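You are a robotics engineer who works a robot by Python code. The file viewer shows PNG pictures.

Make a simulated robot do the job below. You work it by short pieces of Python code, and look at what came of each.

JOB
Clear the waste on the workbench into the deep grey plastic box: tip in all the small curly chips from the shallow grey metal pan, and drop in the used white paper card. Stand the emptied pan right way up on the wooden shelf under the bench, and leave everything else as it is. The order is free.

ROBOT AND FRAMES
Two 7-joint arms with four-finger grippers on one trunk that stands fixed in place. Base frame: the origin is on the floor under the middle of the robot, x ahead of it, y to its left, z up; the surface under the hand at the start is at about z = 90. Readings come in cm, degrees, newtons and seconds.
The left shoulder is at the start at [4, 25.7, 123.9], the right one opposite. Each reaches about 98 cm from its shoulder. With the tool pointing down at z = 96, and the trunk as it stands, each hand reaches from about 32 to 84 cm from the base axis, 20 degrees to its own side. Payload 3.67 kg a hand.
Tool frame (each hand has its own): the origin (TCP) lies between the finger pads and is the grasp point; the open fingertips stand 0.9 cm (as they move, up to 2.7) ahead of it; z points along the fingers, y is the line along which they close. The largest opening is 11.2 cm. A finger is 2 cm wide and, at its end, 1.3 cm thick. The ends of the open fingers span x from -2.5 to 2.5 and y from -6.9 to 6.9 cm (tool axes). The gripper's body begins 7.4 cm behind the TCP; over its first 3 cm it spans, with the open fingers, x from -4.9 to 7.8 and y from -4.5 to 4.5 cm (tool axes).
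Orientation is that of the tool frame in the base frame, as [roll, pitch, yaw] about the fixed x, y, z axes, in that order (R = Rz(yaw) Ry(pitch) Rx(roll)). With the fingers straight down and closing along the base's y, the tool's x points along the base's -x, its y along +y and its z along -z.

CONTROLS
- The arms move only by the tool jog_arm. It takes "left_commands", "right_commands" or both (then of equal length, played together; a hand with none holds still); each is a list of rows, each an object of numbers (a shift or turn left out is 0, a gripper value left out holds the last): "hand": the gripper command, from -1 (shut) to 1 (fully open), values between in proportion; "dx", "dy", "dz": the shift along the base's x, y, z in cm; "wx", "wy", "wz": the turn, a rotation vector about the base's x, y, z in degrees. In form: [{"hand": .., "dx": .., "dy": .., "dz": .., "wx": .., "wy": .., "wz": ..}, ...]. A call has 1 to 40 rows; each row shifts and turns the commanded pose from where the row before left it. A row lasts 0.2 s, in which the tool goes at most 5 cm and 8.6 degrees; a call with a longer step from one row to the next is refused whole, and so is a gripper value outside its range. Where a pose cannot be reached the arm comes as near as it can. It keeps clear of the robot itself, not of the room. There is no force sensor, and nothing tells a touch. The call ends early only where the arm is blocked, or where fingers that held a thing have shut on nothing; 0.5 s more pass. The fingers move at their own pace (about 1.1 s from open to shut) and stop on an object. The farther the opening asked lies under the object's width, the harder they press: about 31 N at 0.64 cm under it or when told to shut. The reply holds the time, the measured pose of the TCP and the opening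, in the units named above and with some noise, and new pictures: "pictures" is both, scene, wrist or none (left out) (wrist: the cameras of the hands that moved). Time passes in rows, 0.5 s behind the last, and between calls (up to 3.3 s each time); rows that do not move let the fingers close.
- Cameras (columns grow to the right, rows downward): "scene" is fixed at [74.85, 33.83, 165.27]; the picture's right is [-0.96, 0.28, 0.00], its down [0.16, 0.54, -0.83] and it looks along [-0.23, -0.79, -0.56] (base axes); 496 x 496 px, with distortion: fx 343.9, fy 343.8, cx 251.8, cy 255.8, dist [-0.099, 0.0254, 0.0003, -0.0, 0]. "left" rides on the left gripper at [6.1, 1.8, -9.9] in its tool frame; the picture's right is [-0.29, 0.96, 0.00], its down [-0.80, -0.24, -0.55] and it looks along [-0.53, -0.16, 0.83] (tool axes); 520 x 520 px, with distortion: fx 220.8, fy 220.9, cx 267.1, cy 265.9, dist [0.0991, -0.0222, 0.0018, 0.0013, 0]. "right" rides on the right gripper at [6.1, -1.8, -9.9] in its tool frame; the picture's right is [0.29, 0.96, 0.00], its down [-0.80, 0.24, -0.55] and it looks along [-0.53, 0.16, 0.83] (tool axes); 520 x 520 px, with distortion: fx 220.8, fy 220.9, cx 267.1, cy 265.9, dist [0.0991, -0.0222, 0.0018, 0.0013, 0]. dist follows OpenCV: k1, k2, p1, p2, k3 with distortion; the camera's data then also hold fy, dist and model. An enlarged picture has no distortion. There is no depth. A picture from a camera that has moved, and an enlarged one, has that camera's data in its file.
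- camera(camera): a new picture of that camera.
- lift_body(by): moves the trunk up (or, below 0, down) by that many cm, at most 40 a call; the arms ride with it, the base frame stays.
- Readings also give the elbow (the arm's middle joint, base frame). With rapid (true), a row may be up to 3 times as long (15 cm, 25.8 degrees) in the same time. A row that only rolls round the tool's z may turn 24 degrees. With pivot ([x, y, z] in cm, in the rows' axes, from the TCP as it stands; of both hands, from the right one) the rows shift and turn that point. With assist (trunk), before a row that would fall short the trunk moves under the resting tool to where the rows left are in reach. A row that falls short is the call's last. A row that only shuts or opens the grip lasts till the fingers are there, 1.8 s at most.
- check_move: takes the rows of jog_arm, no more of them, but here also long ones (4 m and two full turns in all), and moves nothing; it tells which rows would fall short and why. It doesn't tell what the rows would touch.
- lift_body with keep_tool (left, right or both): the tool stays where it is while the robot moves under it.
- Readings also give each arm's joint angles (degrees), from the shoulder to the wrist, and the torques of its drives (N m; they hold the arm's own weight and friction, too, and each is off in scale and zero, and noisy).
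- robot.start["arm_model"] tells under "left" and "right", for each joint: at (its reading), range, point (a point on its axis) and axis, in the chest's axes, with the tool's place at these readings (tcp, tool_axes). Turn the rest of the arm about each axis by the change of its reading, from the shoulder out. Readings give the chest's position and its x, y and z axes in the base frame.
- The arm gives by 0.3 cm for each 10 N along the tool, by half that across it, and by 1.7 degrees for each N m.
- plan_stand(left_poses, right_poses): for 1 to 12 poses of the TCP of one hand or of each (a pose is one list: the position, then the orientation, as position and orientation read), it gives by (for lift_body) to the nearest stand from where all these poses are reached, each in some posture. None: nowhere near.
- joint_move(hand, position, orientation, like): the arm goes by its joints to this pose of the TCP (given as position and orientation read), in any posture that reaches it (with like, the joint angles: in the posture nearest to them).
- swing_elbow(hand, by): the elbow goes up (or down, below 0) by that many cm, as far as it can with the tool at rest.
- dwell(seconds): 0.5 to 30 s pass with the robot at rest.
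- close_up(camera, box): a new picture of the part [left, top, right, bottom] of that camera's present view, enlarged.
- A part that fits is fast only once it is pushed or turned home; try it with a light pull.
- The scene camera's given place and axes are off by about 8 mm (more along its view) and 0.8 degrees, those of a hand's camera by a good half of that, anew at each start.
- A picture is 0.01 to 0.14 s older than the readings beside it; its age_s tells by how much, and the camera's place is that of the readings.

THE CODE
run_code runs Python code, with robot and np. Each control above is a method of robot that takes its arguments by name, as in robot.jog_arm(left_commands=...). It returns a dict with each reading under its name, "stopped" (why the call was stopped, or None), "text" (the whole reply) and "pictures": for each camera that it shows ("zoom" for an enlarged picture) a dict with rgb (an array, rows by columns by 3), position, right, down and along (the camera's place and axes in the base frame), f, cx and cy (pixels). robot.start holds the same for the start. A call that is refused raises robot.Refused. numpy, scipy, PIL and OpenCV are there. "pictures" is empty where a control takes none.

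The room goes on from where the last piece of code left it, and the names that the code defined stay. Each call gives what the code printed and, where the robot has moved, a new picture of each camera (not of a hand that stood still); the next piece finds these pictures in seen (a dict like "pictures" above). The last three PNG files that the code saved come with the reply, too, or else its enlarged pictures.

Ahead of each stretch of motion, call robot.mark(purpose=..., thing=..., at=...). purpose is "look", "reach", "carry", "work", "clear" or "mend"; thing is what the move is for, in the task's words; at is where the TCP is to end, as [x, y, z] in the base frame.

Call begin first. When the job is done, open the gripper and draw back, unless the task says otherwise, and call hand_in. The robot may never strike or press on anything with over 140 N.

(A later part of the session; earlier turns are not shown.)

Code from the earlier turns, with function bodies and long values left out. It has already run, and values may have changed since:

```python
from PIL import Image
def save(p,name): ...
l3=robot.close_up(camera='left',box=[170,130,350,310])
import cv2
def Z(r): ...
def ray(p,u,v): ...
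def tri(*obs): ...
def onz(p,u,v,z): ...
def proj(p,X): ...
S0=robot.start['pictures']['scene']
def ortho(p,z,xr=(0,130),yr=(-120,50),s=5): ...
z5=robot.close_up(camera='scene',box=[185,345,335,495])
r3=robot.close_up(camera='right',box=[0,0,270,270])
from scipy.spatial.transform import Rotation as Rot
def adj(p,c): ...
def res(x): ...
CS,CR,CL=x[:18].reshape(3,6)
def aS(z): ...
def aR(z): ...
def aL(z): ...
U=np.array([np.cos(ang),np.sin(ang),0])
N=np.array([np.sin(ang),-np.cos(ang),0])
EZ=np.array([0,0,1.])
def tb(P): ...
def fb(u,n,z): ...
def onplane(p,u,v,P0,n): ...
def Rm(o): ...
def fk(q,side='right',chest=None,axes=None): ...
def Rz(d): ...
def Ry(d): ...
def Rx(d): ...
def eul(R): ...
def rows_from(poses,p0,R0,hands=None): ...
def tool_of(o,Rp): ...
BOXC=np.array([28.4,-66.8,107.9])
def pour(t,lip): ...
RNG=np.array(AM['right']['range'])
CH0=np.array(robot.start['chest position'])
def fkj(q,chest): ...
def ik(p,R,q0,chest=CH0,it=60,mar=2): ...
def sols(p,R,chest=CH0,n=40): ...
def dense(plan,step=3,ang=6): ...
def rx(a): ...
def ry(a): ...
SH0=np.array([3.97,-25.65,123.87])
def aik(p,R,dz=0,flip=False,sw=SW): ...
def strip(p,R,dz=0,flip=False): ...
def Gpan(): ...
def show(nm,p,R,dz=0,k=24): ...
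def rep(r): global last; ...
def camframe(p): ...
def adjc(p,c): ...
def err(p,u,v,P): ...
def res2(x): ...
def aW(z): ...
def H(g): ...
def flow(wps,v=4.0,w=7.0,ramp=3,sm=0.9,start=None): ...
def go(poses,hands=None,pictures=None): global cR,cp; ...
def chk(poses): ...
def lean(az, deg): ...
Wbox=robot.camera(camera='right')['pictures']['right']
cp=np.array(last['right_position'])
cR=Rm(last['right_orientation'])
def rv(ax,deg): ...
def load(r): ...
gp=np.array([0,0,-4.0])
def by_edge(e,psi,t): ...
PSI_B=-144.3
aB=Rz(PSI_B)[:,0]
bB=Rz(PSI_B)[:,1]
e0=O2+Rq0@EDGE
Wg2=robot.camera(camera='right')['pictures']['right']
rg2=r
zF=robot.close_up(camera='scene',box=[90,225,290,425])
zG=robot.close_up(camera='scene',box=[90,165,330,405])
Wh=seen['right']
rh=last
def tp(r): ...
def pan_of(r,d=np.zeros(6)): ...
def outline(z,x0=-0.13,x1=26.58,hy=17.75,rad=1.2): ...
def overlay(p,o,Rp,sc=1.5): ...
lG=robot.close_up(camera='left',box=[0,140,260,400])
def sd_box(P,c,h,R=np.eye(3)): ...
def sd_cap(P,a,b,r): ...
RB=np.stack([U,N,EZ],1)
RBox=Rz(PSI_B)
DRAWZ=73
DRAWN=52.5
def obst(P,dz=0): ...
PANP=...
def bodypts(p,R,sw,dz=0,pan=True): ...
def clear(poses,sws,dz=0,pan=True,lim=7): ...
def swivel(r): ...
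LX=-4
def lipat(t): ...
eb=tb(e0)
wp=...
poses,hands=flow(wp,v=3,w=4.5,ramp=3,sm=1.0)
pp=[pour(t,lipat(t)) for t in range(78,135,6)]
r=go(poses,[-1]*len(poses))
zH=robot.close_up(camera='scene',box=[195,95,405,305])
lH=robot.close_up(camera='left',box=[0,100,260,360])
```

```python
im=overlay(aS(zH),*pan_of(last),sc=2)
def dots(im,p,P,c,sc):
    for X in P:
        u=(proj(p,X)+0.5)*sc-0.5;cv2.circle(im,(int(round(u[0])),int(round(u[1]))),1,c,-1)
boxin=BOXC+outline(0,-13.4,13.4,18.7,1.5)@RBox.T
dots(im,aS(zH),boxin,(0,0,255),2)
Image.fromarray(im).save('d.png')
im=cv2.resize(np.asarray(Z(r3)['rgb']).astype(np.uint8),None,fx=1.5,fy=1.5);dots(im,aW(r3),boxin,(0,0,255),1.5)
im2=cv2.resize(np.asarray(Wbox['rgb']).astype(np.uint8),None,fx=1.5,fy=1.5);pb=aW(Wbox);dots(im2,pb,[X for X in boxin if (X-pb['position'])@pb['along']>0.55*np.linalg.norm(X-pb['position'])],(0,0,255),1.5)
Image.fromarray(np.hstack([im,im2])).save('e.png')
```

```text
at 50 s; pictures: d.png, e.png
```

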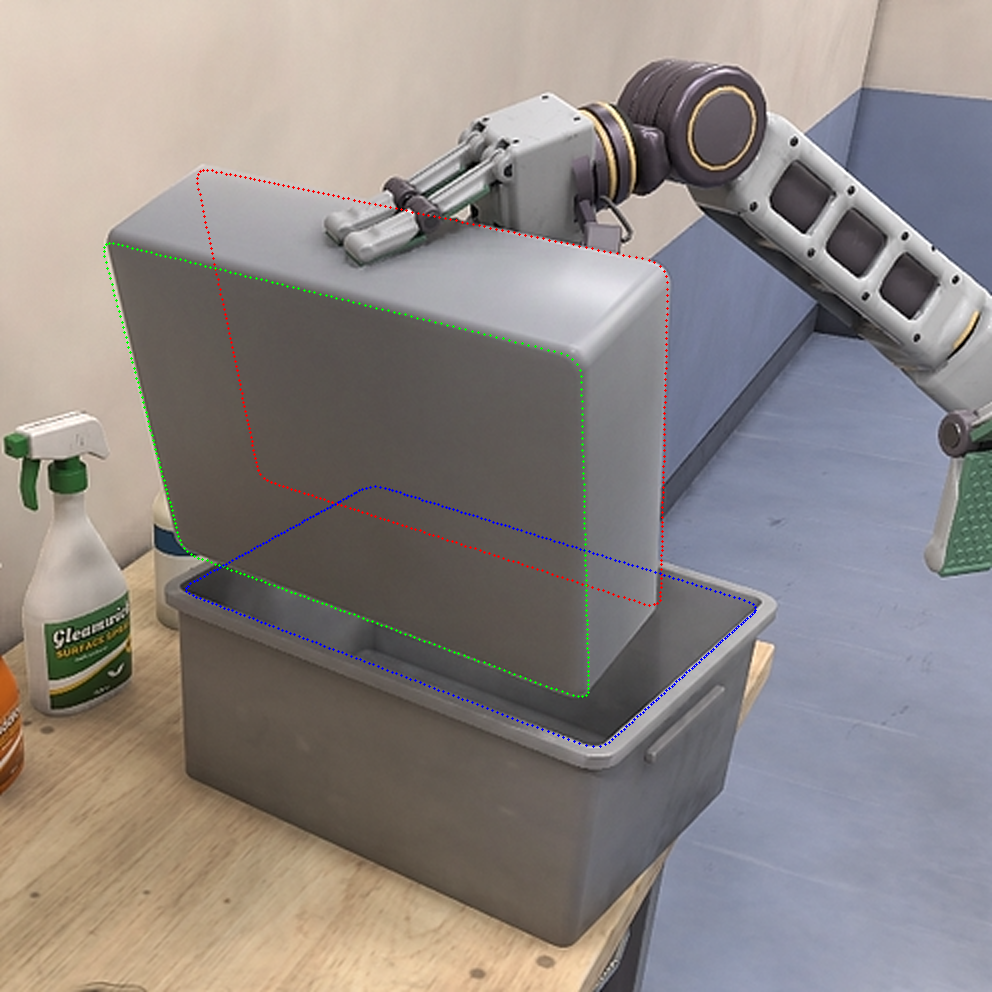

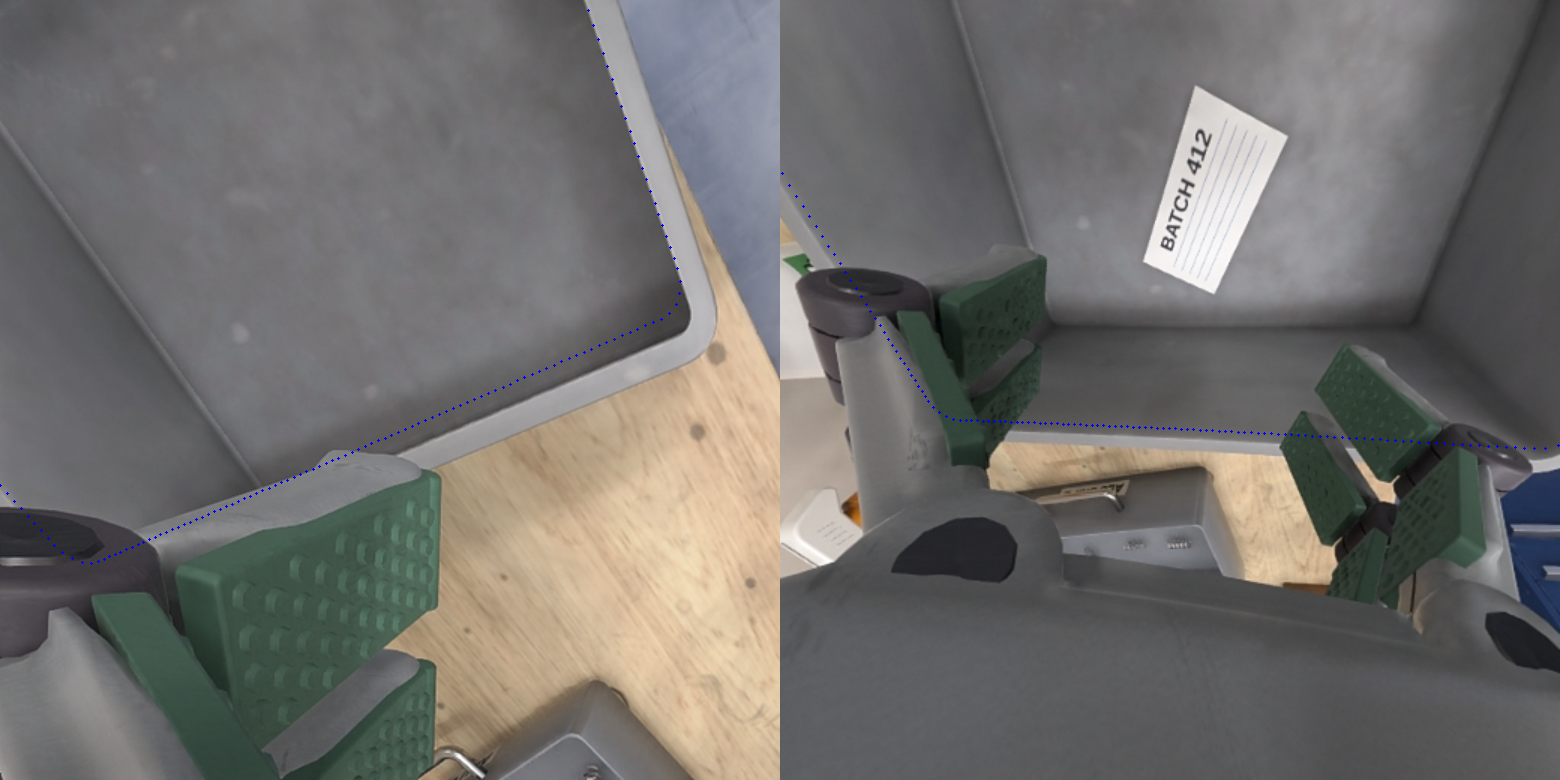

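```python
Lnow=adj(robot.camera(camera='left')['pictures']['left'],CL);Snow=adj(S0,CS)
def vis(p,X,n):
    u=proj(p,X);d=p['position']-X;Y=RBox.T@(X+d*(107.9-X[2])/d[2]-BOXC)
    return 0<=u[0]<n and 0<=u[1]<n and -14<Y[0]<13.4 and abs(Y[1])<18.8
for x in range(-12,13,2):
    print('%4d'%x,''.join('L' if vis(Lnow,X,520) else 'S' if vis(Snow,X,496) else '.' for X in [BOXC+RBox@[x,y,-16.5] for y in range(-18,19,2)]))
LX=-6
pp=[pour(t,lipat(t)) for t in range(78,127,6)]
for sw in (30,50):clear(pp,sw)
def pried(t,lag):
    p,R=pour(t,lipat(t));return p,Rz(PSI_B)@Ry(t+lag)@Gpan()
for sw in (0,15,30):clear([pried(125,10),pried(132,10),pried(138,10)],sw)
chk(pp+[pried(125,10),pried(132,10),pried(138,10)])
```

```text
-12 ...................
 -10 ...................
  -8 ...................
  -6 ...................
  -4 ...................
  -2 .......LLLLLLLLLLLL
   0 .......LLLLLLLL....
   2 ...................
   4 ...................
   6 ...................
   8 ...................
  10 .....SSSSSSSSSSSSSS
  12 .....SSSSSSSSSSSSSS
  joint margin 20 at 2 {'upper-box': (-1.1, 0), 'fore-box': (-0.9, 0), 'fore-gauge': (6.9, 8), 'wrist-gauge': (5.4, 8), 'hand-gauge': (6.7, 8), 'pan-box': (2.6, 8)}
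  joint margin -1 at 8 {'fore-gauge': (6.9, 8), 'wrist-gauge': (5.4, 8), 'hand-gauge': (6.7, 8), 'pan-box': (2.6, 8)}
  joint margin 25 at 0 {'fore-box': (-4.2, 2), 'fore-gauge': (4.1, 2), 'wrist-box': (2.7, 2), 'wrist-gauge': (2.6, 2), 'hand-box': (4.0, 2), 'hand-gauge': (3.3, 2), 'pan-box': (4.1, 0)}
  joint margin 23 at 2 {'fore-box': (-2.1, 2), 'fore-gauge': (4.1, 2), 'wrist-box': (2.7, 2), 'wrist-gauge': (2.6, 2), 'hand-box': (4.0, 2), 'hand-gauge': (3.3, 2), 'pan-box': (4.1, 0)}
  joint margin 2 at 2 {'fore-box': (0.1, 2), 'fore-gauge': (4.1, 2), 'wrist-box': (2.7, 2), 'wrist-gauge': (2.6, 2), 'hand-box': (4.0, 2), 'hand-gauge': (3.3, 2), 'pan-box': (4.1, 0)}
12 right hand would fall short: row 7, 8, 9, 10, 11, 12 (row 7: joint 2 at its end (1 is at the shoulder); short by 1.3 cm and 3.0 degrees; another posture of the arm reaches the last pose; with assist the robot looks for a place from which the rows are in reach)
at 50 s; pictures: scene
```

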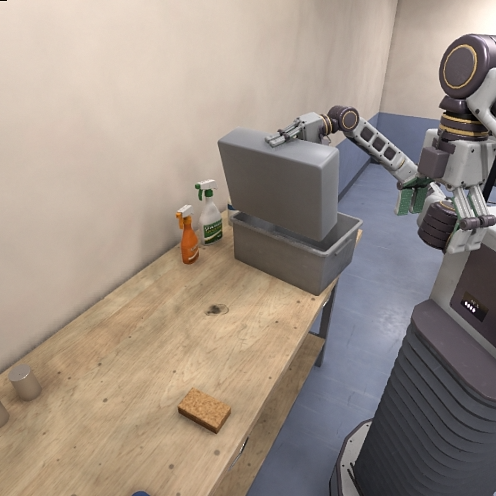

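```python
def branch(Q):
    Q=Q.copy();m=Q[:,1]<90;Q[m,0]+=180;Q[m,1]=180-Q[m,1];Q[m,2]+=180;Q[:,2]=(Q[:,2]+180)%360-180;Q[:,0]=(Q[:,0]+90)%360-90
    return Q,np.minimum(Q-RNG[:,0],RNG[:,1]-Q).min(1)
def armclear(p,R,sw,dz):
    parts,_=bodypts(p,R,sw,dz,False);return min(d.min()-rad for n,(P,rad) in parts.items() for o,d in obst(P,dz).items())
SW2=np.arange(0,95,5)
print(' '*8+''.join('|' if s%30==0 else ' ' for s in SW2))
for LX in (-5,-2,1):
    print('LX',LX,'  dz = 0, -8, -16, -24')
    for t,lag in [(74,0),(90,0),(105,0),(115,0),(125,0),(125,10),(135,10)]:
        p,R=pried(t,lag);s='%4d+%2d'%(t,lag)
        for dz in (0,-8,-16,-24):
            Q,m=branch(aik(p,R,dz,sw=SW2)[0]);s+=' '
            for sw,mm in zip(SW2,m):
                if mm<0.5:s+='.'
                else:
                    c=armclear(p,R,sw,dz);s+='x' if c<0 else str(min(9,int(c)))
        print(s)
```

```text
|     |     |     |
LX -5   dz = 0, -8, -16, -24
  74+ 0 ......xx24799999999 .......xx2468999999 .......xxx135799999 .....xxxxxx13568999
  90+ 0 ....x0246899999999. ....xxx13579999999. ....xxx02457999999. ....xxxx0245689999.
 105+ 0 ...x1245789999..... ...xx023568999..... ...xx0124568999.... ...xx0123456789....
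 115+ 0 ................... ...x01345679....... ..xx012356788...... ..x0112345677......
 125+ 0 ................... ..x012345.......... ..x01234555...5.... ..012344555....5...
 125+10 ................... ................... ..xx001223...4..... ..xx0122334..444...
 135+10 ................... ................... ..xx0122........... ..x012222..2222....
LX -2   dz = 0, -8, -16, -24
  74+ 0 ......x247999999999 ......xx24689999999 ......xxx1357999999 ....xxxxx0135789999
  90+ 0 ....0245799999999.. ....xx13579999999.. ....xx02457999999.. ...xxxx1245789999..
 105+ 0 ...02356899........ ...x0245789999..... ..xx0234678999..... ..xx1234567899.....
 115+ 0 ................... ..x023467888....... ..0123456788....... .x0233456778....8..
 125+ 0 ................... ..023455........... ..123455555........ .0134555555....5...
 125+10 ................... ................... ..x1223444......... ..01234444...444...
 135+10 ................... ................... ..012222........... ..1222222..222.....
LX 1   dz = 0, -8, -16, -24
  74+ 0 .....x1469999999999 .....xx146899999999 .....xx023579999999 ....xxxx02357899999
  90+ 0 ...01357999999999.. ...xx135799999999.. ...xx12467999999... ...xx01346789999...
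 105+ 0 ..02356899......... ..x12457899999..... ..012456789999..... .xx13345788999.....
 115+ 0 ................... ..1245678888....... .x1345678888....... .x1345678888.......
 125+ 0 ................... .1235666........... .134566666......... x135666666.........
 125+10 ................... ..12............... ..1344444.......... .023444444...44....
 135+10 ................... ................... ..222222........... .1222222...222.....
at 50 s; pictures: none, as the robot has not moved
```

```python
LX=-2
robot.mark(purpose='work',thing='small curly chips',at=pour(124,lipat(124))[0].round(1).tolist())
r=robot.lift_body(by=-16,keep_tool='right');rep(r);print('swivel',swivel(r),np.array(r['right_position'])-cp,Rot.from_matrix(Rm(r['right_orientation'])@cR.T).as_rotvec(degrees=True))
pp=[pour(t,lipat(t)) for t in range(78,127,6)]
chk(pp+[pried(125,10),pried(130,10),pried(135,10),pried(138,10)])
lI=robot.close_up(camera='left',box=[0,60,360,420])
```

```text
stopped None t 53.0
  right_position [40.79, -58.11, 138.61]
  right_orientation [104.1, 7.8, 96.8]
  right_finger_gap 0.32
  right_joint angles [94.7, 101.7, -34.5, 102.9, 102.5, -72.1, 85.5]
  right_joint torques [9.27, -3.14, 16.79, -2.76, -0.45, 5.8, -0.08]
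  right_elbow [-1.56, -60.21, 109.88]
  chest position [0.39, -0.39, 107.36]
  left_position [35.11, -1.25, 124.75]
swivel 46 [ 0.1  -0.14 -0.04] [0.1  0.17 0.11]
13 every row is in reach
at 53 s; pictures: scene, left, 109_zoom.png
```

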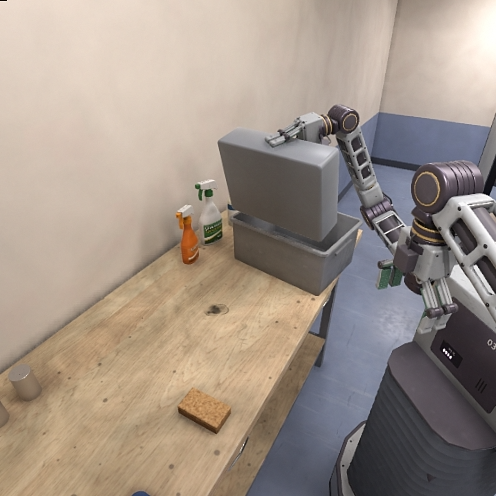

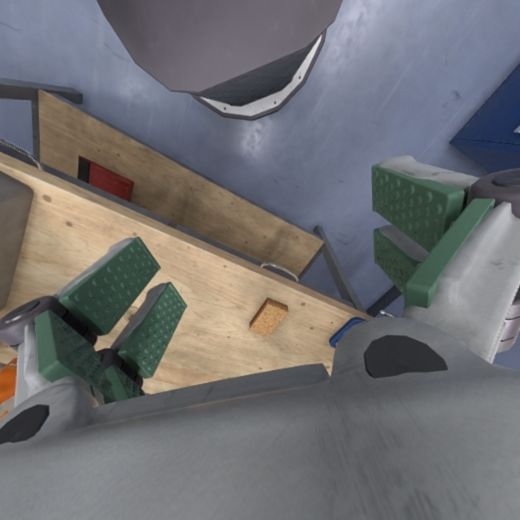

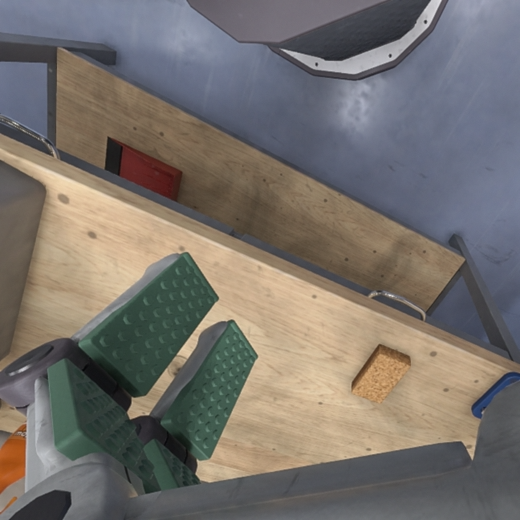

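```python
zI=robot.close_up(camera='scene',box=[195,95,405,305])
a=np.asarray(Z(zH)['rgb']).astype(float);b=np.asarray(Z(zI)['rgb']).astype(float)
Image.fromarray(np.hstack([a,b,np.clip(128+2*(b-a),0,255)]).astype(np.uint8)).save('d.png')
zJ=robot.close_up(camera='scene',box=[325,175,415,265]);save(Z(zJ),'e.png')
ch=np.array(last['chest position']);q=np.array(last['right_joint angles'])
for t,(p,R) in zip(list(range(78,127,6))+[135,140,145],pp+[pried(125,10),pried(130,10),pried(135,10)]):
    q,e,P=ik(p,R,q,ch);sw=swivel({'right_position':p,'right_orientation':eul(R),'chest position':ch,'right_elbow':P[3]})
    print(t,q.round(0),round(e,1),P[3].round(1),sw,[round(armclear(p,R,sw+d,-16.4),1) for d in (0,-5,-10,15)])
```

```text
78 [ 97. 109. -39. 103. 109. -67.  82.] 0.0 [ -5.6 -59.8 108.8] 46 [np.float64(3.8), np.float64(1.9), np.float64(0.0), np.float64(9.4)]
84 [102. 115. -45. 105. 115. -60.  80.] 0.0 [ -8.7 -58.8 107.2] 47 [np.float64(5.8), np.float64(4.0), np.float64(2.1), np.float64(10.9)]
90 [107. 120. -51. 107. 120. -55.  77.] 0.0 [-11.2 -57.6 105. ] 47 [np.float64(6.5), np.float64(4.9), np.float64(3.2), np.float64(11.1)]
96 [111. 123. -55. 107. 124. -52.  76.] 0.0 [-12.5 -56.8 103.1] 46 [np.float64(7.0), np.float64(5.4), np.float64(3.9), np.float64(11.1)]
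102 [116. 126. -59. 107. 128. -49.  73.] 0.0 [-13.4 -55.8 100.9] 44 [np.float64(6.9), np.float64(5.5), np.float64(4.2), np.float64(10.6)]
108 [120. 129. -63. 108. 131. -47.  72.] 0.0 [-13.9 -54.9  98.6] 42 [np.float64(6.8), np.float64(5.6), np.float64(4.5), np.float64(10.1)]
114 [125. 132. -66. 108. 134. -45.  70.] 0.0 [-14.1 -54.   96.4] 39 [np.float64(6.5), np.float64(5.4), np.float64(4.3), np.float64(9.2)]
120 [130. 134. -69. 108. 137. -43.  68.] 0.0 [-14. -53.  94.] 37 [np.float64(6.4), np.float64(5.5), np.float64(4.6), np.float64(7.2)]
126 [134. 137. -72. 108. 140. -42.  67.] 0.0 [-13.7 -52.   91.6] 34 [np.float64(5.4), np.float64(5.4), np.float64(4.7), np.float64(5.4)]
135 [139. 139. -77. 112. 141. -33.  68.] 0.0 [-12.7 -51.3  89.6] 34 [np.float64(4.1), np.float64(3.6), np.float64(2.9), np.float64(4.1)]
140 [143. 141. -79. 112. 143. -32.  67.] 0.0 [-11.9 -50.3  87.6] 31 [np.float64(3.1), np.float64(3.1), np.float64(2.7), np.float64(3.1)]
145 [147. 144. -81. 112. 145. -31.  65.] 0.0 [-10.9 -49.3  85.7] 28 [np.float64(2.4), np.float64(2.4), np.float64(2.3), np.float64(2.4)]
at 53 s; pictures: d.png, e.png
```

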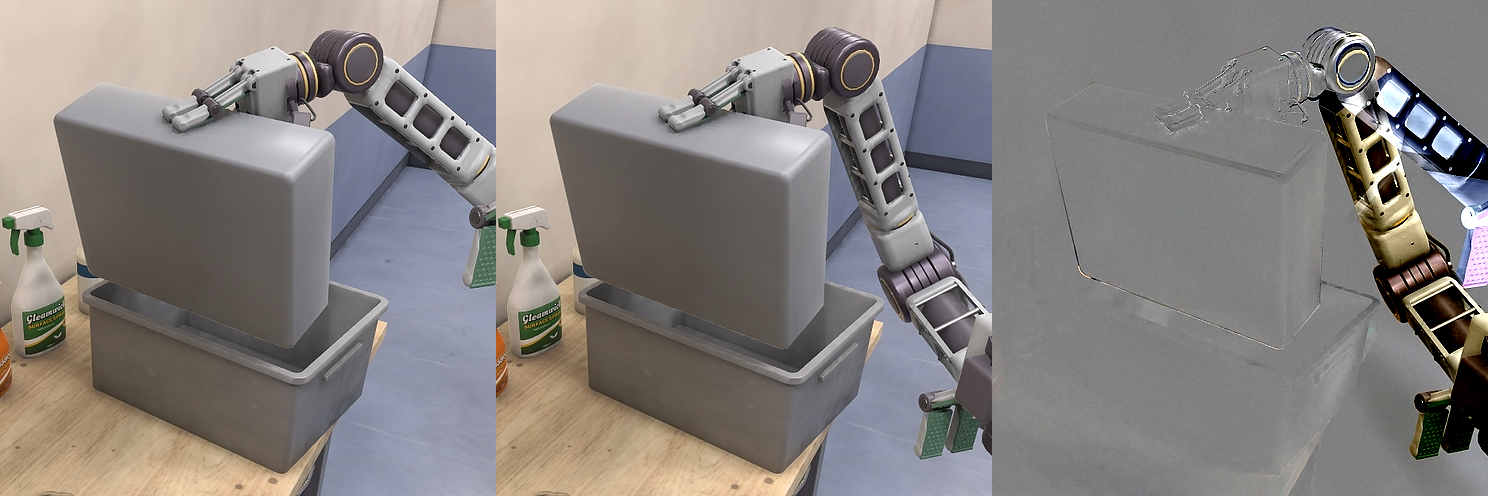

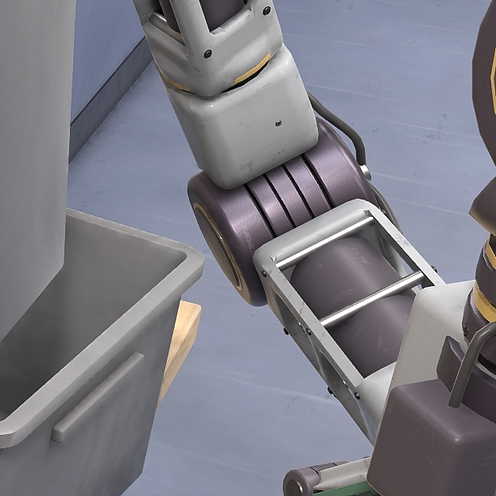

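```python
r=robot.swing_elbow(hand='right',by=3);rep(r);print('swivel',swivel(r),np.array(r['right_position'])-cp)
if swivel(r)>50 and not r['stopped']:
    poses,hands=flow([pour(t,lipat(t)-aB*2*max(0,(90-t)/16)) for t in range(78,123,4)],v=2.5,w=3.5,ramp=2,sm=0.4)
    r=go(poses,[-1]*len(poses));print('swivel',swivel(r))
    zK=robot.close_up(camera='scene',box=[215,115,415,315])
```

```text
stopped None t 54.6
  right_position [40.86, -58.11, 138.55]
  right_orientation [104.0, 7.8, 96.8]
  right_finger_gap 0.32
  right_joint angles [77.4, 110.0, -24.3, 102.8, 111.3, -63.9, 82.9]
  right_joint torques [8.89, 3.31, 18.53, -4.89, -0.15, 5.87, -0.07]
  right_elbow [-5.59, -58.9, 112.61]
  chest position [0.38, -0.37, 107.38]
  left_position [35.15, -1.26, 124.71]
swivel 57 [ 0.17 -0.14 -0.1 ]
stopped None t 58.6
  right_position [21.46, -71.81, 134.5]
  right_orientation [61.9, -15.2, 99.7]
  right_finger_gap 0.32
  right_joint angles [132.8, 134.9, -70.1, 107.9, 136.4, -43.9, 68.9]
  right_joint torques [-3.17, -15.54, 16.25, 5.55, 3.56, 5.51, 0.45]
  right_elbow [-13.21, -52.63, 93.08]
  chest position [0.24, -0.41, 107.45]
  left_position [35.15, -1.36, 124.69]
  rows 16 pos err [ 0.06  0.02 -0.15] rot err [-0.2  0.3  0.2]
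swivel 35
at 59 s; pictures: scene, right, 115_zoom.png
```

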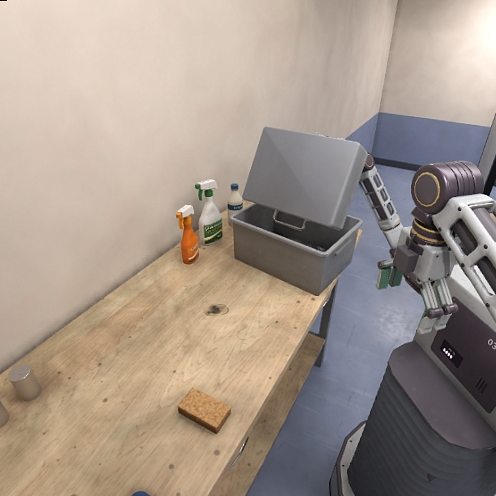

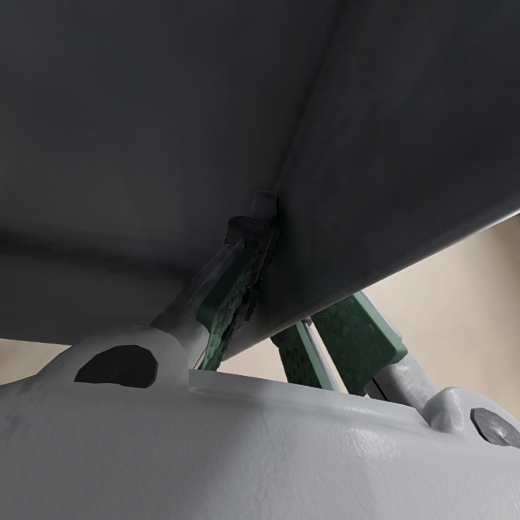

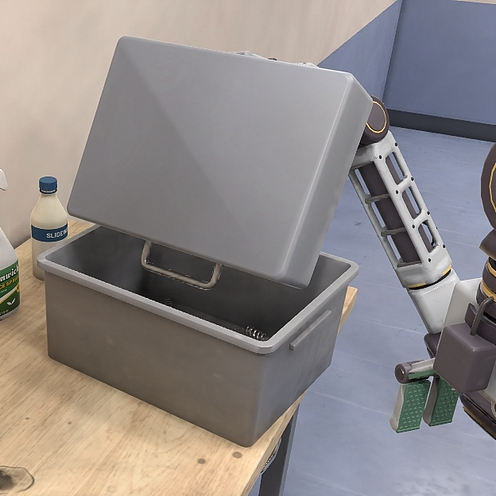

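```python
zL=robot.close_up(camera='scene',box=[250,190,340,280])
im=np.asarray(Z(zL)['rgb']).astype(float);Image.fromarray(cv2.resize((255*(im/255)**0.55).astype(np.uint8),None,fx=2,fy=2,interpolation=cv2.INTER_CUBIC)).save('d.png')
Image.fromarray(overlay(aS(zK),*pan_of(last),sc=2)).save('e.png')
```

```text
at 59 s; pictures: d.png, e.png
```

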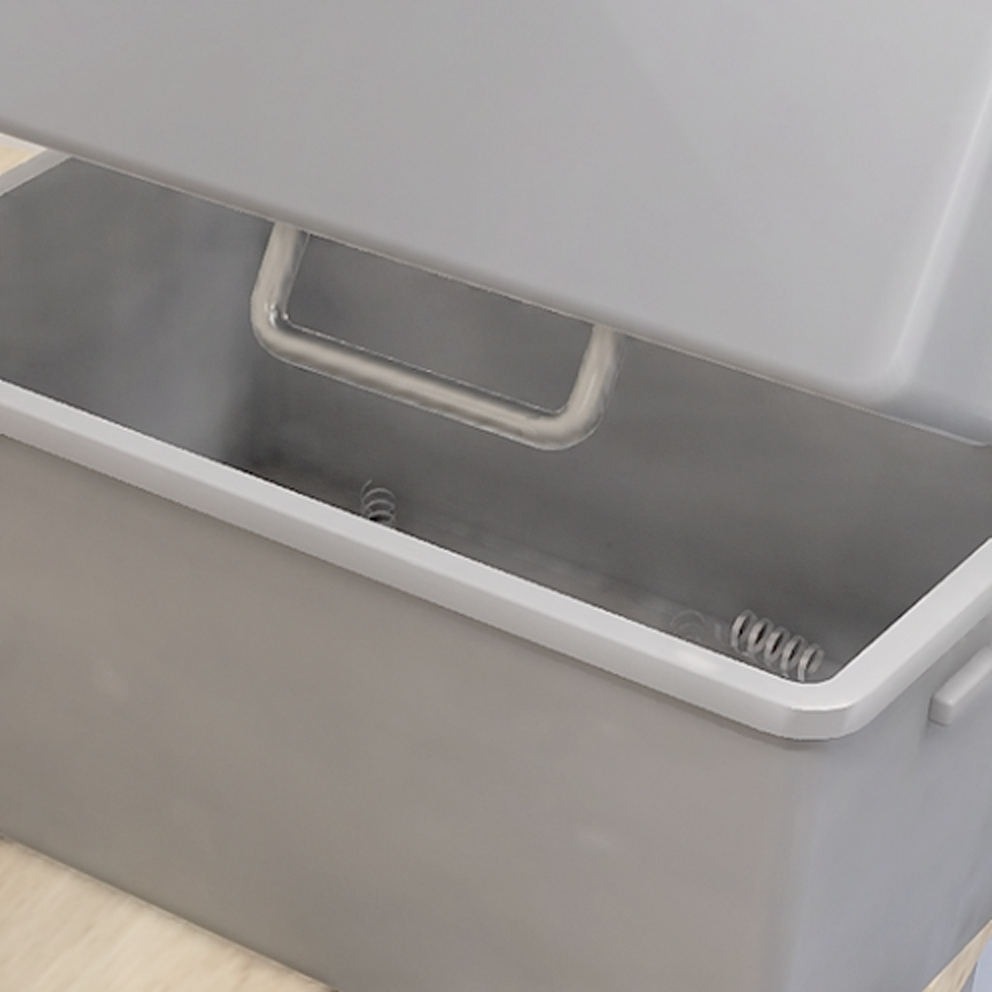

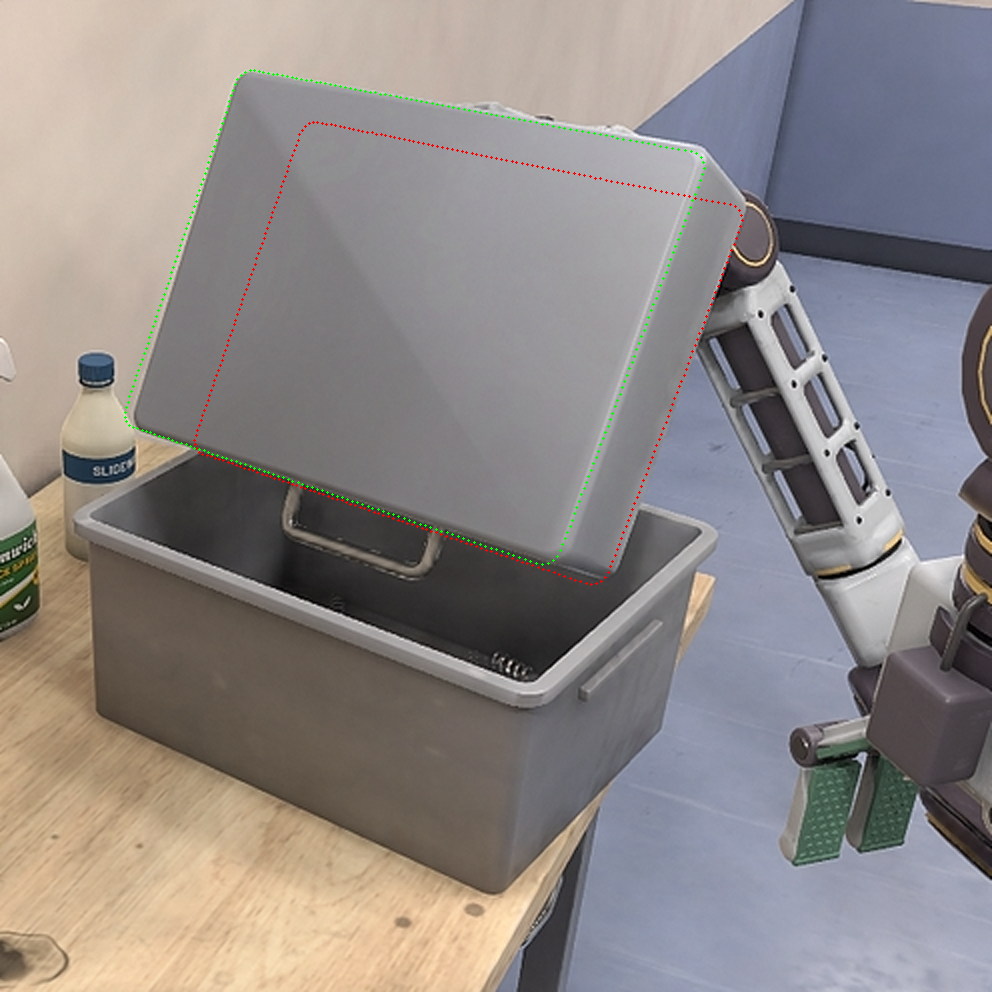

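```python
robot.mark(purpose='work',thing='small curly chips',at=pried(134,2)[0].round(1).tolist())
poses,hands=flow([pried(126,0),pried(130,1),pried(134,2)],v=2.5,w=3,ramp=2,sm=0.4)
r=go(poses,[-1]*len(poses));print('swivel',swivel(r))
zK=robot.close_up(camera='scene',box=[215,115,415,315])
zM=robot.close_up(camera='scene',box=[250,190,340,280])
im=np.asarray(Z(zM)['rgb']).astype(float);Image.fromarray(cv2.resize((255*(im/255)**0.55).astype(np.uint8),None,fx=2,fy=2,interpolation=cv2.INTER_CUBIC)).save('d.png')
Image.fromarray(overlay(aS(zK),*pan_of(last),sc=2)).save('e.png')
```

```text
stopped None t 60.7
  right_position [17.6, -74.68, 131.73]
  right_orientation [48.6, -21.0, 103.6]
  right_finger_gap 0.35
  right_joint angles [144.5, 140.8, -76.7, 109.4, 139.1, -39.8, 68.1]
  right_joint torques [-3.01, -17.8, 13.0, 9.08, 3.56, 4.59, 0.56]
  right_elbow [-11.27, -50.47, 87.44]
  chest position [0.31, -0.43, 107.52]
  left_position [35.12, -1.35, 124.71]
  rows 7 pos err [ 0.16 -0.   -0.18] rot err [-0.2  0.4 -0.1]
swivel 28
at 61 s; pictures: scene, right, d.png, e.png
```

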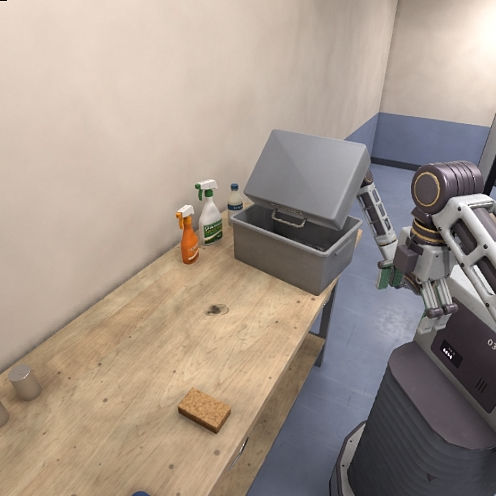

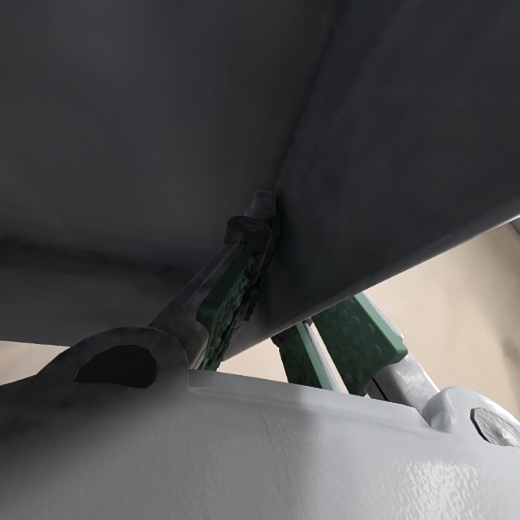

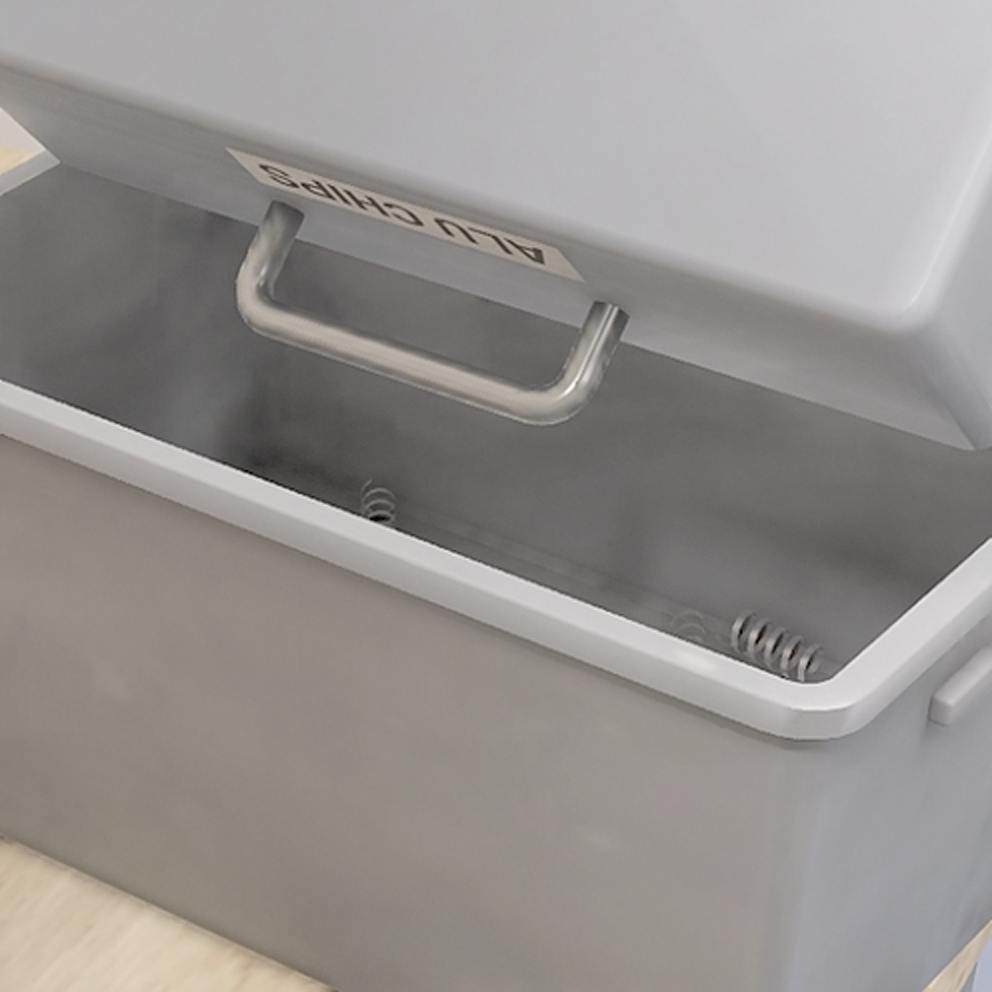

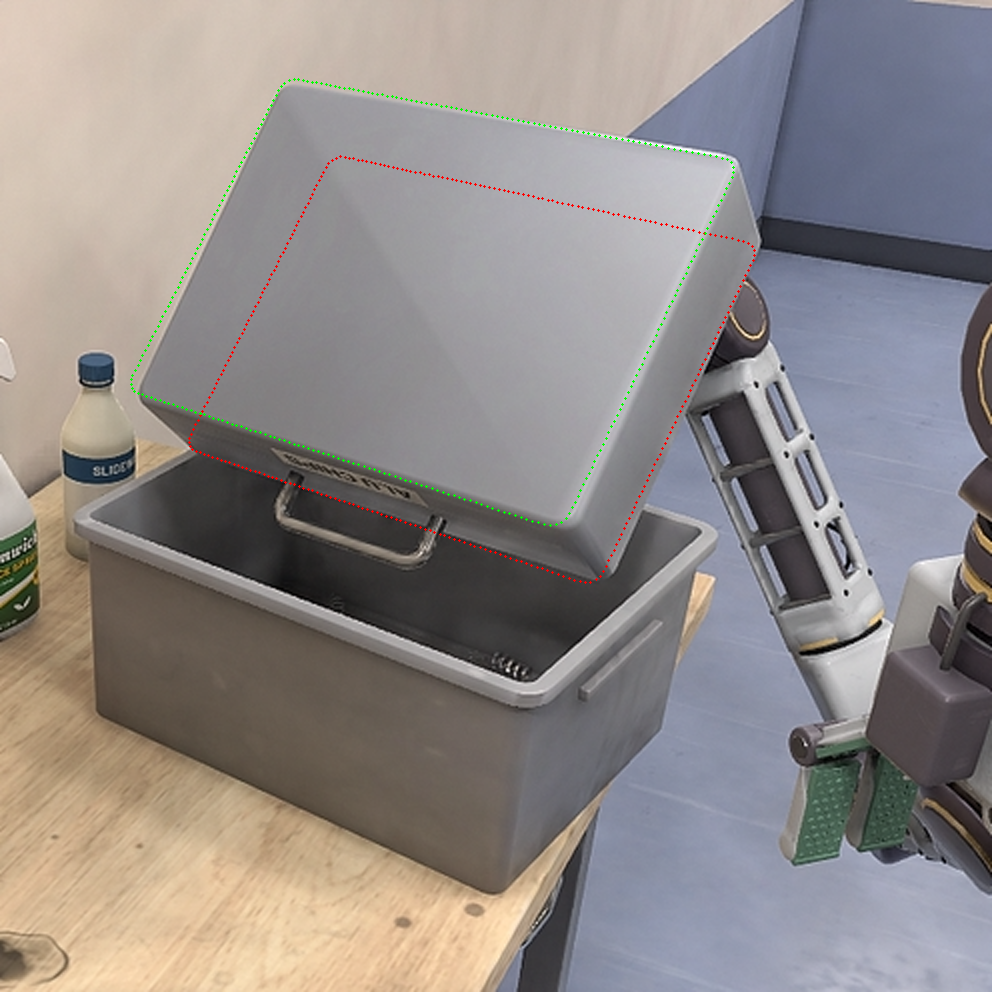

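```python
lJ=robot.close_up(camera='left',box=[130,180,230,280]);lK=robot.close_up(camera='left',box=[235,215,335,315])
def simulate(poses,q,dzs,every=3,pan=True,lim=6):
    dzs=np.broadcast_to(dzs,len(poses));sws=[]
    for i,((p,R),dz) in enumerate(zip(poses,dzs)):
        ch=CH0+[0,0,dz];q,e,P=ik(p,R,q,ch);sw=swivel({'right_position':p,'right_orientation':eul(R),'chest position':ch,'right_elbow':P[3]});sws.append(sw)
        if i%every==0 or i==len(poses)-1 or e>0.3:print('%2d'%i,tb(p).round(0),q.round(0),round(e,1),'sw',sw,'elb',tb(P[3]).round(0),'wr',tb(P[5]).round(0))
    clear(poses,sws,dzs,pan,lim);return q,np.array(sws)
st=pour(88,lipat(88)-aB*1)
q90=branch(aik(*st,0,sw=np.array([58]))[0])[0][0];print(q90)
wp3=[by_edge(fb(4,65,113),-140,70),by_edge(fb(19,55,105),-136,66),by_edge(fb(31,41,98.5),-135,65),by_edge(fb(40,26.5,96),-135,64),by_edge(fb(40,26.5,84),-135,60),by_edge(fb(40,26.5,65),-135,55)]
poses3,_=flow(wp3,v=3.2,w=4.5,ramp=3,sm=0.8,start=st)
q3,sws=simulate(poses3,q90,0)
```

```text
[116.76 135.79 -76.74 122.04 122.25 -43.83  63.67]
 0 [-19.  68. 138.] [116. 135. -76. 123. 122. -43.  65.] 0.0 sw 59 elb [-49.  25. 115.] wr [-36.  55. 139.]
 3 [-11.  68. 138.] [108. 130. -71. 127. 113. -40.  76.] 0.0 sw 66 elb [-50.  28. 119.] wr [-29.  54. 141.]
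 6 [ -2.  66. 139.] [ 97. 118. -61. 129.  98. -41.  94.] 0.0 sw 74 elb [-48.  34. 124.] wr [-19.  53. 144.]
 9 [  7.  65. 139.] [ 90. 101. -53. 128.  84. -51. 109.] 0.0 sw 76 elb [-43.  43. 126.] wr [-10.  52. 146.]
12 [ 15.  61. 136.] [ 87.  90. -53. 133.  70. -57. 121.] 0.0 sw 79 elb [-38.  48. 126.] wr [ -2.  49. 143.]
15 [ 23.  56. 132.] [ 85.  76. -56. 135.  57. -65. 131.] 0.0 sw 80 elb [-31.  53. 125.] wr [  5.  44. 140.]
18 [ 29.  50. 129.] [ 85.  61. -62. 135.  45. -75. 140.] 0.0 sw 81 elb [-22.  56. 124.] wr [ 12.  38. 137.]
21 [ 35.  43. 126.] [ 85.  45. -68. 133.  34. -84. 147.] 0.0 sw 81 elb [-12.  56. 123.] wr [ 18.  32. 134.]
24 [ 40.  35. 124.] [ 87.  28. -74. 127.  28. -92. 153.] 0.0 sw 82 elb [ -2.  54. 123.] wr [ 23.  24. 132.]
27 [ 45.  28. 122.] [ 88.  13. -79. 118.  25. -97. 157.] 0.0 sw 83 elb [  6.  49. 123.] wr [ 28.  17. 131.]
30 [ 47.  26. 114.] [ 83.  10. -86. 115.  19. -94. 161.] 0.0 sw 83 elb [  7.  48. 120.] wr [ 31.  15. 123.]
33 [ 49.  26. 105.] [ 78.   9. -94. 110.  14. -90. 164.] 0.0 sw 83 elb [  7.  47. 116.] wr [ 32.  15. 115.]
36 [50. 26. 95.] [  72.    6. -101.  102.    8.  -84.  168.] 0.0 sw 82 elb [  8.  45. 113.] wr [ 34.  15. 106.]
39 [50. 26. 90.] [  69.    5. -104.   96.    6.  -81.  170.] 0.0 sw 82 elb [  8.  44. 111.] wr [ 34.  15. 101.]
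  joint margin 3 at 39 {'fore-lhand': (0.5, 21), 'wrist-lhand': (-1.0, 21), 'hand-lhand': (0.3, 21), 'pan-box': (1.2, 4), 'pan-top': (4.5, 30), 'pan-dhandle': (5.3, 39)}
at 61 s; pictures: 122_zoom.png, 123_zoom.png
```

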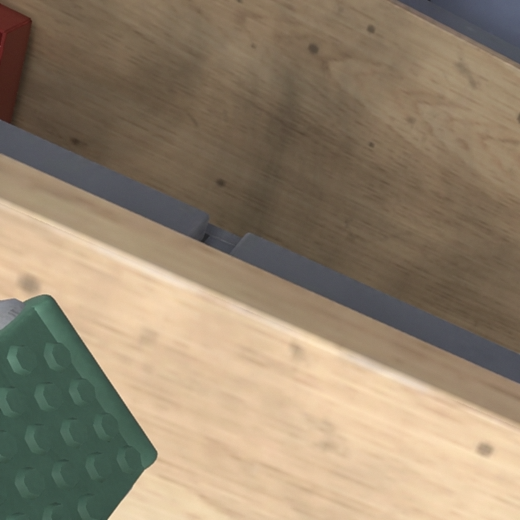

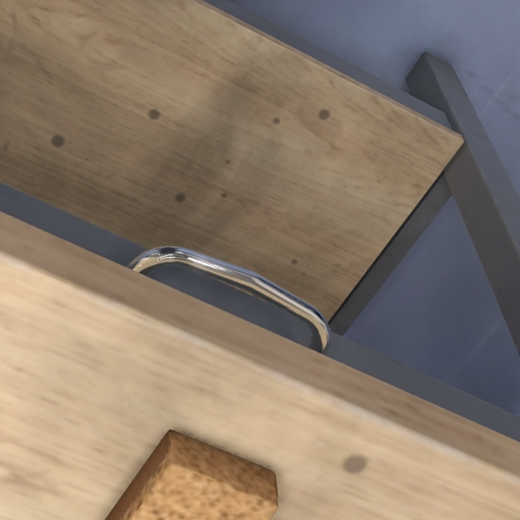

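```python
for n in (52,53,54,55):print(n,tb(onplane(aL(lJ),208,212,fb(0,n,0),N)),tb(onplane(aL(lJ),247,233,fb(0,n,0),N)),tb(onplane(aL(lJ),228,230,fb(0,n+1.8,0),N)))
print('seen to',tb(onz(aL(lJ),247,233,24.3)))
h=tri((aL(lK),258,277),(aL(l3),318,321),(aS(z5),188,347));print(h,tb(h[0]))
print('top edge',tb(onz(aL(lJ),300,338,90.1)),tb(onplane(aL(lJ),300,304,fb(0,48.9,0),N)))
st=pour(86,lipat(86)-aB*1+[0,0,1.5])
q90=branch(aik(*st,5.6,sw=np.array([58]))[0])[0][0];print(q90)
wp3=[by_edge(fb(-3,67,114),-142,73),by_edge(fb(8,63,113),-139,68),by_edge(fb(19,55,106),-136,66),by_edge(fb(31,41,99),-135,66),by_edge(fb(40,26.5,96.5),-135,64),by_edge(fb(40,26.5,86),-135,60),by_edge(fb(40,26.5,70),-135,54)]
poses3,_=flow(wp3,v=3.2,w=4.5,ramp=3,sm=0.8,start=st)
q3,sws=simulate(poses3,q90,5.6,every=4)
clear(poses3,sws-25,5.6)
poses1,_=flow([pried(128,1)]+[pour(t,lipat(t)+(-aB*1+[0,0,1.5])*(128-t)/42) for t in range(122,85,-6)],v=3.2,w=6,ramp=2,sm=0.4)
q1,sws=simulate(poses1,np.array(last['right_joint angles']),-16.3)
chk(poses1)
```

```text
52 [ 9.39 52.   78.25] [11.51 52.   78.58] [10.13 53.8  75.96]
53 [ 9.02 53.   76.48] [11.22 53.   76.81] [ 9.81 54.8  74.21]
54 [ 8.66 54.   74.71] [10.92 54.   75.05] [ 9.49 55.8  72.46]
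55 [ 8.3  55.   72.94] [10.63 55.   73.29] [ 9.17 56.8  70.72]
seen to [ 2.47 82.81 24.3 ]
(array([65.33, -5.28, 80.26]), [0.38, 0.31, 0.11]) [42.46 49.93 80.26]
top edge [16.8 49.1 90.1] [16.08 48.9  87.89]
[119.97 137.98 -82.53 124.47 118.69 -43.76  61.88]
 0 [-18.  69. 139.] [119. 137. -82. 125. 118. -43.  63.] 0.0 sw 59 elb [-49.  25. 118.] wr [-35.  55. 141.]
 4 [ -7.  68. 140.] [107. 127. -75. 130. 104. -39.  82.] 0.0 sw 70 elb [-49.  30. 125.] wr [-25.  54. 145.]
 8 [  5.  66. 141.] [ 98. 109. -66. 133.  83. -45. 106.] 0.0 sw 78 elb [-46.  39. 130.] wr [-12.  53. 147.]
12 [ 16.  61. 138.] [ 94.  91. -66. 135.  65. -53. 124.] 0.0 sw 82 elb [-39.  47. 131.] wr [ -1.  49. 145.]
16 [ 25.  54. 132.] [ 90.  74. -71. 138.  46. -62. 140.] 0.0 sw 85 elb [-30.  53. 131.] wr [  8.  43. 140.]
20 [ 33.  45. 128.] [ 87.  54. -77. 137.  31. -76. 152.] 0.0 sw 86 elb [-18.  56. 129.] wr [ 15.  34. 136.]
24 [ 40.  36. 125.] [ 87.  31. -82. 129.  23. -88. 159.] 0.0 sw 85 elb [ -4.  54. 128.] wr [ 23.  24. 133.]
28 [ 46.  27. 121.] [ 86.  12. -87. 117.  20. -94. 163.] 0.0 sw 85 elb [  6.  49. 127.] wr [ 29.  16. 130.]
32 [ 48.  26. 109.] [ 79.   9. -97. 109.  14. -89. 167.] 0.0 sw 85 elb [  8.  47. 123.] wr [ 32.  15. 119.]
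36 [50. 26. 97.] [  72.    5. -104.   98.    9.  -82.  170.] 0.0 sw 84 elb [  8.  44. 118.] wr [ 35.  15. 108.]
38 [51. 26. 95.] [  70.    4. -105.   95.    8.  -80.  170.] 0.0 sw 84 elb [  9.  44. 117.] wr [ 35.  15. 106.]
  joint margin 2 at 38 {'fore-lhand': (5.4, 20), 'wrist-lhand': (3.9, 20), 'hand-lhand': (5.2, 20), 'pan-box': (3.4, 4), 'pan-top': (4.5, 30), 'pan-dhandle': (5.3, 38)}
  joint margin 6 at 18 {'upper-box': (0.9, 22), 'upper-column': (5.5, 38), 'fore-box': (1.9, 22), 'fore-column': (6.9, 38), 'fore-lhand': (5.4, 20), 'wrist-lhand': (3.9, 20), 'hand-lhand': (5.2, 20), 'pan-box': (3.4, 4), 'pan-top': (4.5, 30), 'pan-dhandle': (5.3, 38), 'pan-vise': (6.0, 38), 'pan-cork': (6.9, 25)}
 0 [-40.  65. 132.] [144. 140. -77. 109. 139. -40.  68.] 0.0 sw 28 elb [-44.  28.  88.] wr [-52.  52. 119.]
 3 [-34.  66. 135.] [133. 133. -70. 108. 133. -45.  71.] 0.0 sw 34 elb [-47.  29.  94.] wr [-49.  53. 126.]
 6 [-26.  67. 138.] [120. 124. -60. 107. 124. -51.  76.] 0.0 sw 40 elb [-48.  32. 100.] wr [-43.  53. 134.]
 9 [-19.  69. 139.] [108. 113. -49. 105. 113. -60.  82.] 0.0 sw 43 elb [-47.  36. 106.] wr [-36.  55. 140.]
10 [-18.  69. 139.] [107. 111. -48. 104. 112. -62.  82.] 0.0 sw 43 elb [-47.  37. 107.] wr [-36.  55. 141.]
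  joint margin 17 at 4 {'upper-box': (5.1, 10), 'fore-box': (4.5, 10), 'fore-gauge': (5.1, 0), 'wrist-gauge': (3.6, 0), 'hand-gauge': (4.3, 0), 'pan-box': (2.8, 2)}
11 every row is in reach
at 61 s; pictures: scene
```

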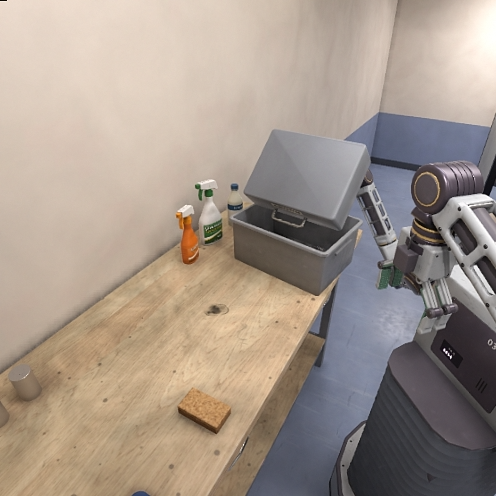

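```python
for t,up,lx in [(86,1.5,-1),(92,1,0),(92,4,0),(96,4,0),(92,7,0)]:
    s=pour(t,lipat(t)+aB*lx+[0,0,up])
    print(t,up,[round(float(armclear(*s,sw,-16.3)),1) for sw in (28,33,38,43)],branch(aik(*s,5.6,sw=np.array([40,55]))[0])[0].round(0).tolist())
```

```text
86 1.5 [-1.1, 0.7, 2.6, 4.5] [[143.0, 137.0, -91.0, 124.0, 104.0, -58.0, 69.0], [124.0, 138.0, -84.0, 124.0, 116.0, -46.0, 64.0]]
92 1 [0.8, 2.5, 4.2, 5.9] [[141.0, 143.0, -90.0, 123.0, 113.0, -55.0, 62.0], [123.0, 143.0, -85.0, 123.0, 126.0, -44.0, 54.0]]
92 4 [1.4, 3.2, 5.0, 6.7] [[139.0, 139.0, -87.0, 122.0, 113.0, -55.0, 66.0], [121.0, 140.0, -81.0, 122.0, 127.0, -44.0, 58.0]]
96 4 [2.3, 4.0, 5.6, 7.3] [[139.0, 141.0, -86.0, 121.0, 117.0, -53.0, 63.0], [122.0, 143.0, -82.0, 121.0, 132.0, -43.0, 53.0]]
92 7 [1.3, 3.2, 5.0, 6.9] [[138.0, 135.0, -83.0, 120.0, 113.0, -55.0, 69.0], [119.0, 138.0, -76.0, 120.0, 127.0, -45.0, 61.0]]
at 61 s; pictures: none, as the robot has not moved
```

```python
st=pour(94,lipat(94)+[0,0,4])
robot.mark(purpose='carry',thing='emptied pan',at=by_edge(fb(-3,75,24.3),-135,0)[0].round(1).tolist())
poses1,_=flow([pried(129,1)]+[pour(t,lipat(t)+np.array([0,0,4])*(129-t)/35) for t in range(124,93,-6)],v=3.2,w=6,ramp=2,sm=0.4)
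r=go(poses1,[-1]*len(poses1));print('swivel',swivel(r))
if not r['stopped']:
    r=robot.lift_body(by=21,keep_tool='right');rep(r);print('swivel',swivel(r),np.array(r['right_position'])-cp,r['trunk travel left (down, up)'])
```

```text
stopped None t 63.2
  right_position [31.92, -64.32, 141.18]
  right_orientation [85.2, -2.7, 96.1]
  right_finger_gap 0.33
  right_joint angles [113.9, 114.6, -50.7, 103.0, 116.1, -58.4, 82.0]
  right_joint torques [2.3, -9.68, 16.09, -0.58, 1.08, 6.47, 0.19]
  right_elbow [-8.04, -58.72, 104.46]
  chest position [0.32, -0.37, 107.38]
  left_position [35.14, -1.37, 124.7]
  rows 10 pos err [ 0.15  0.06 -0.17] rot err [ 0.8 -1.3  0.3]
swivel 38
stopped None t 65.6
  right_position [31.88, -64.26, 141.08]
  right_orientation [85.2, -2.8, 96.1]
  right_finger_gap 0.33
  right_joint angles [113.6, 114.8, -50.7, 103.1, 116.4, -58.1, 81.9]
  right_joint torques [3.14, -8.79, 15.23, 0.28, 1.57, 6.66, 0.29]
  right_elbow [-8.48, -58.53, 104.26]
  chest position [0.31, -0.36, 107.39]
  left_position [35.11, -1.35, 126.16]
swivel 39 [ 0.11  0.12 -0.27] [-19.5, 31.9]
at 66 s; pictures: scene, right, left
```

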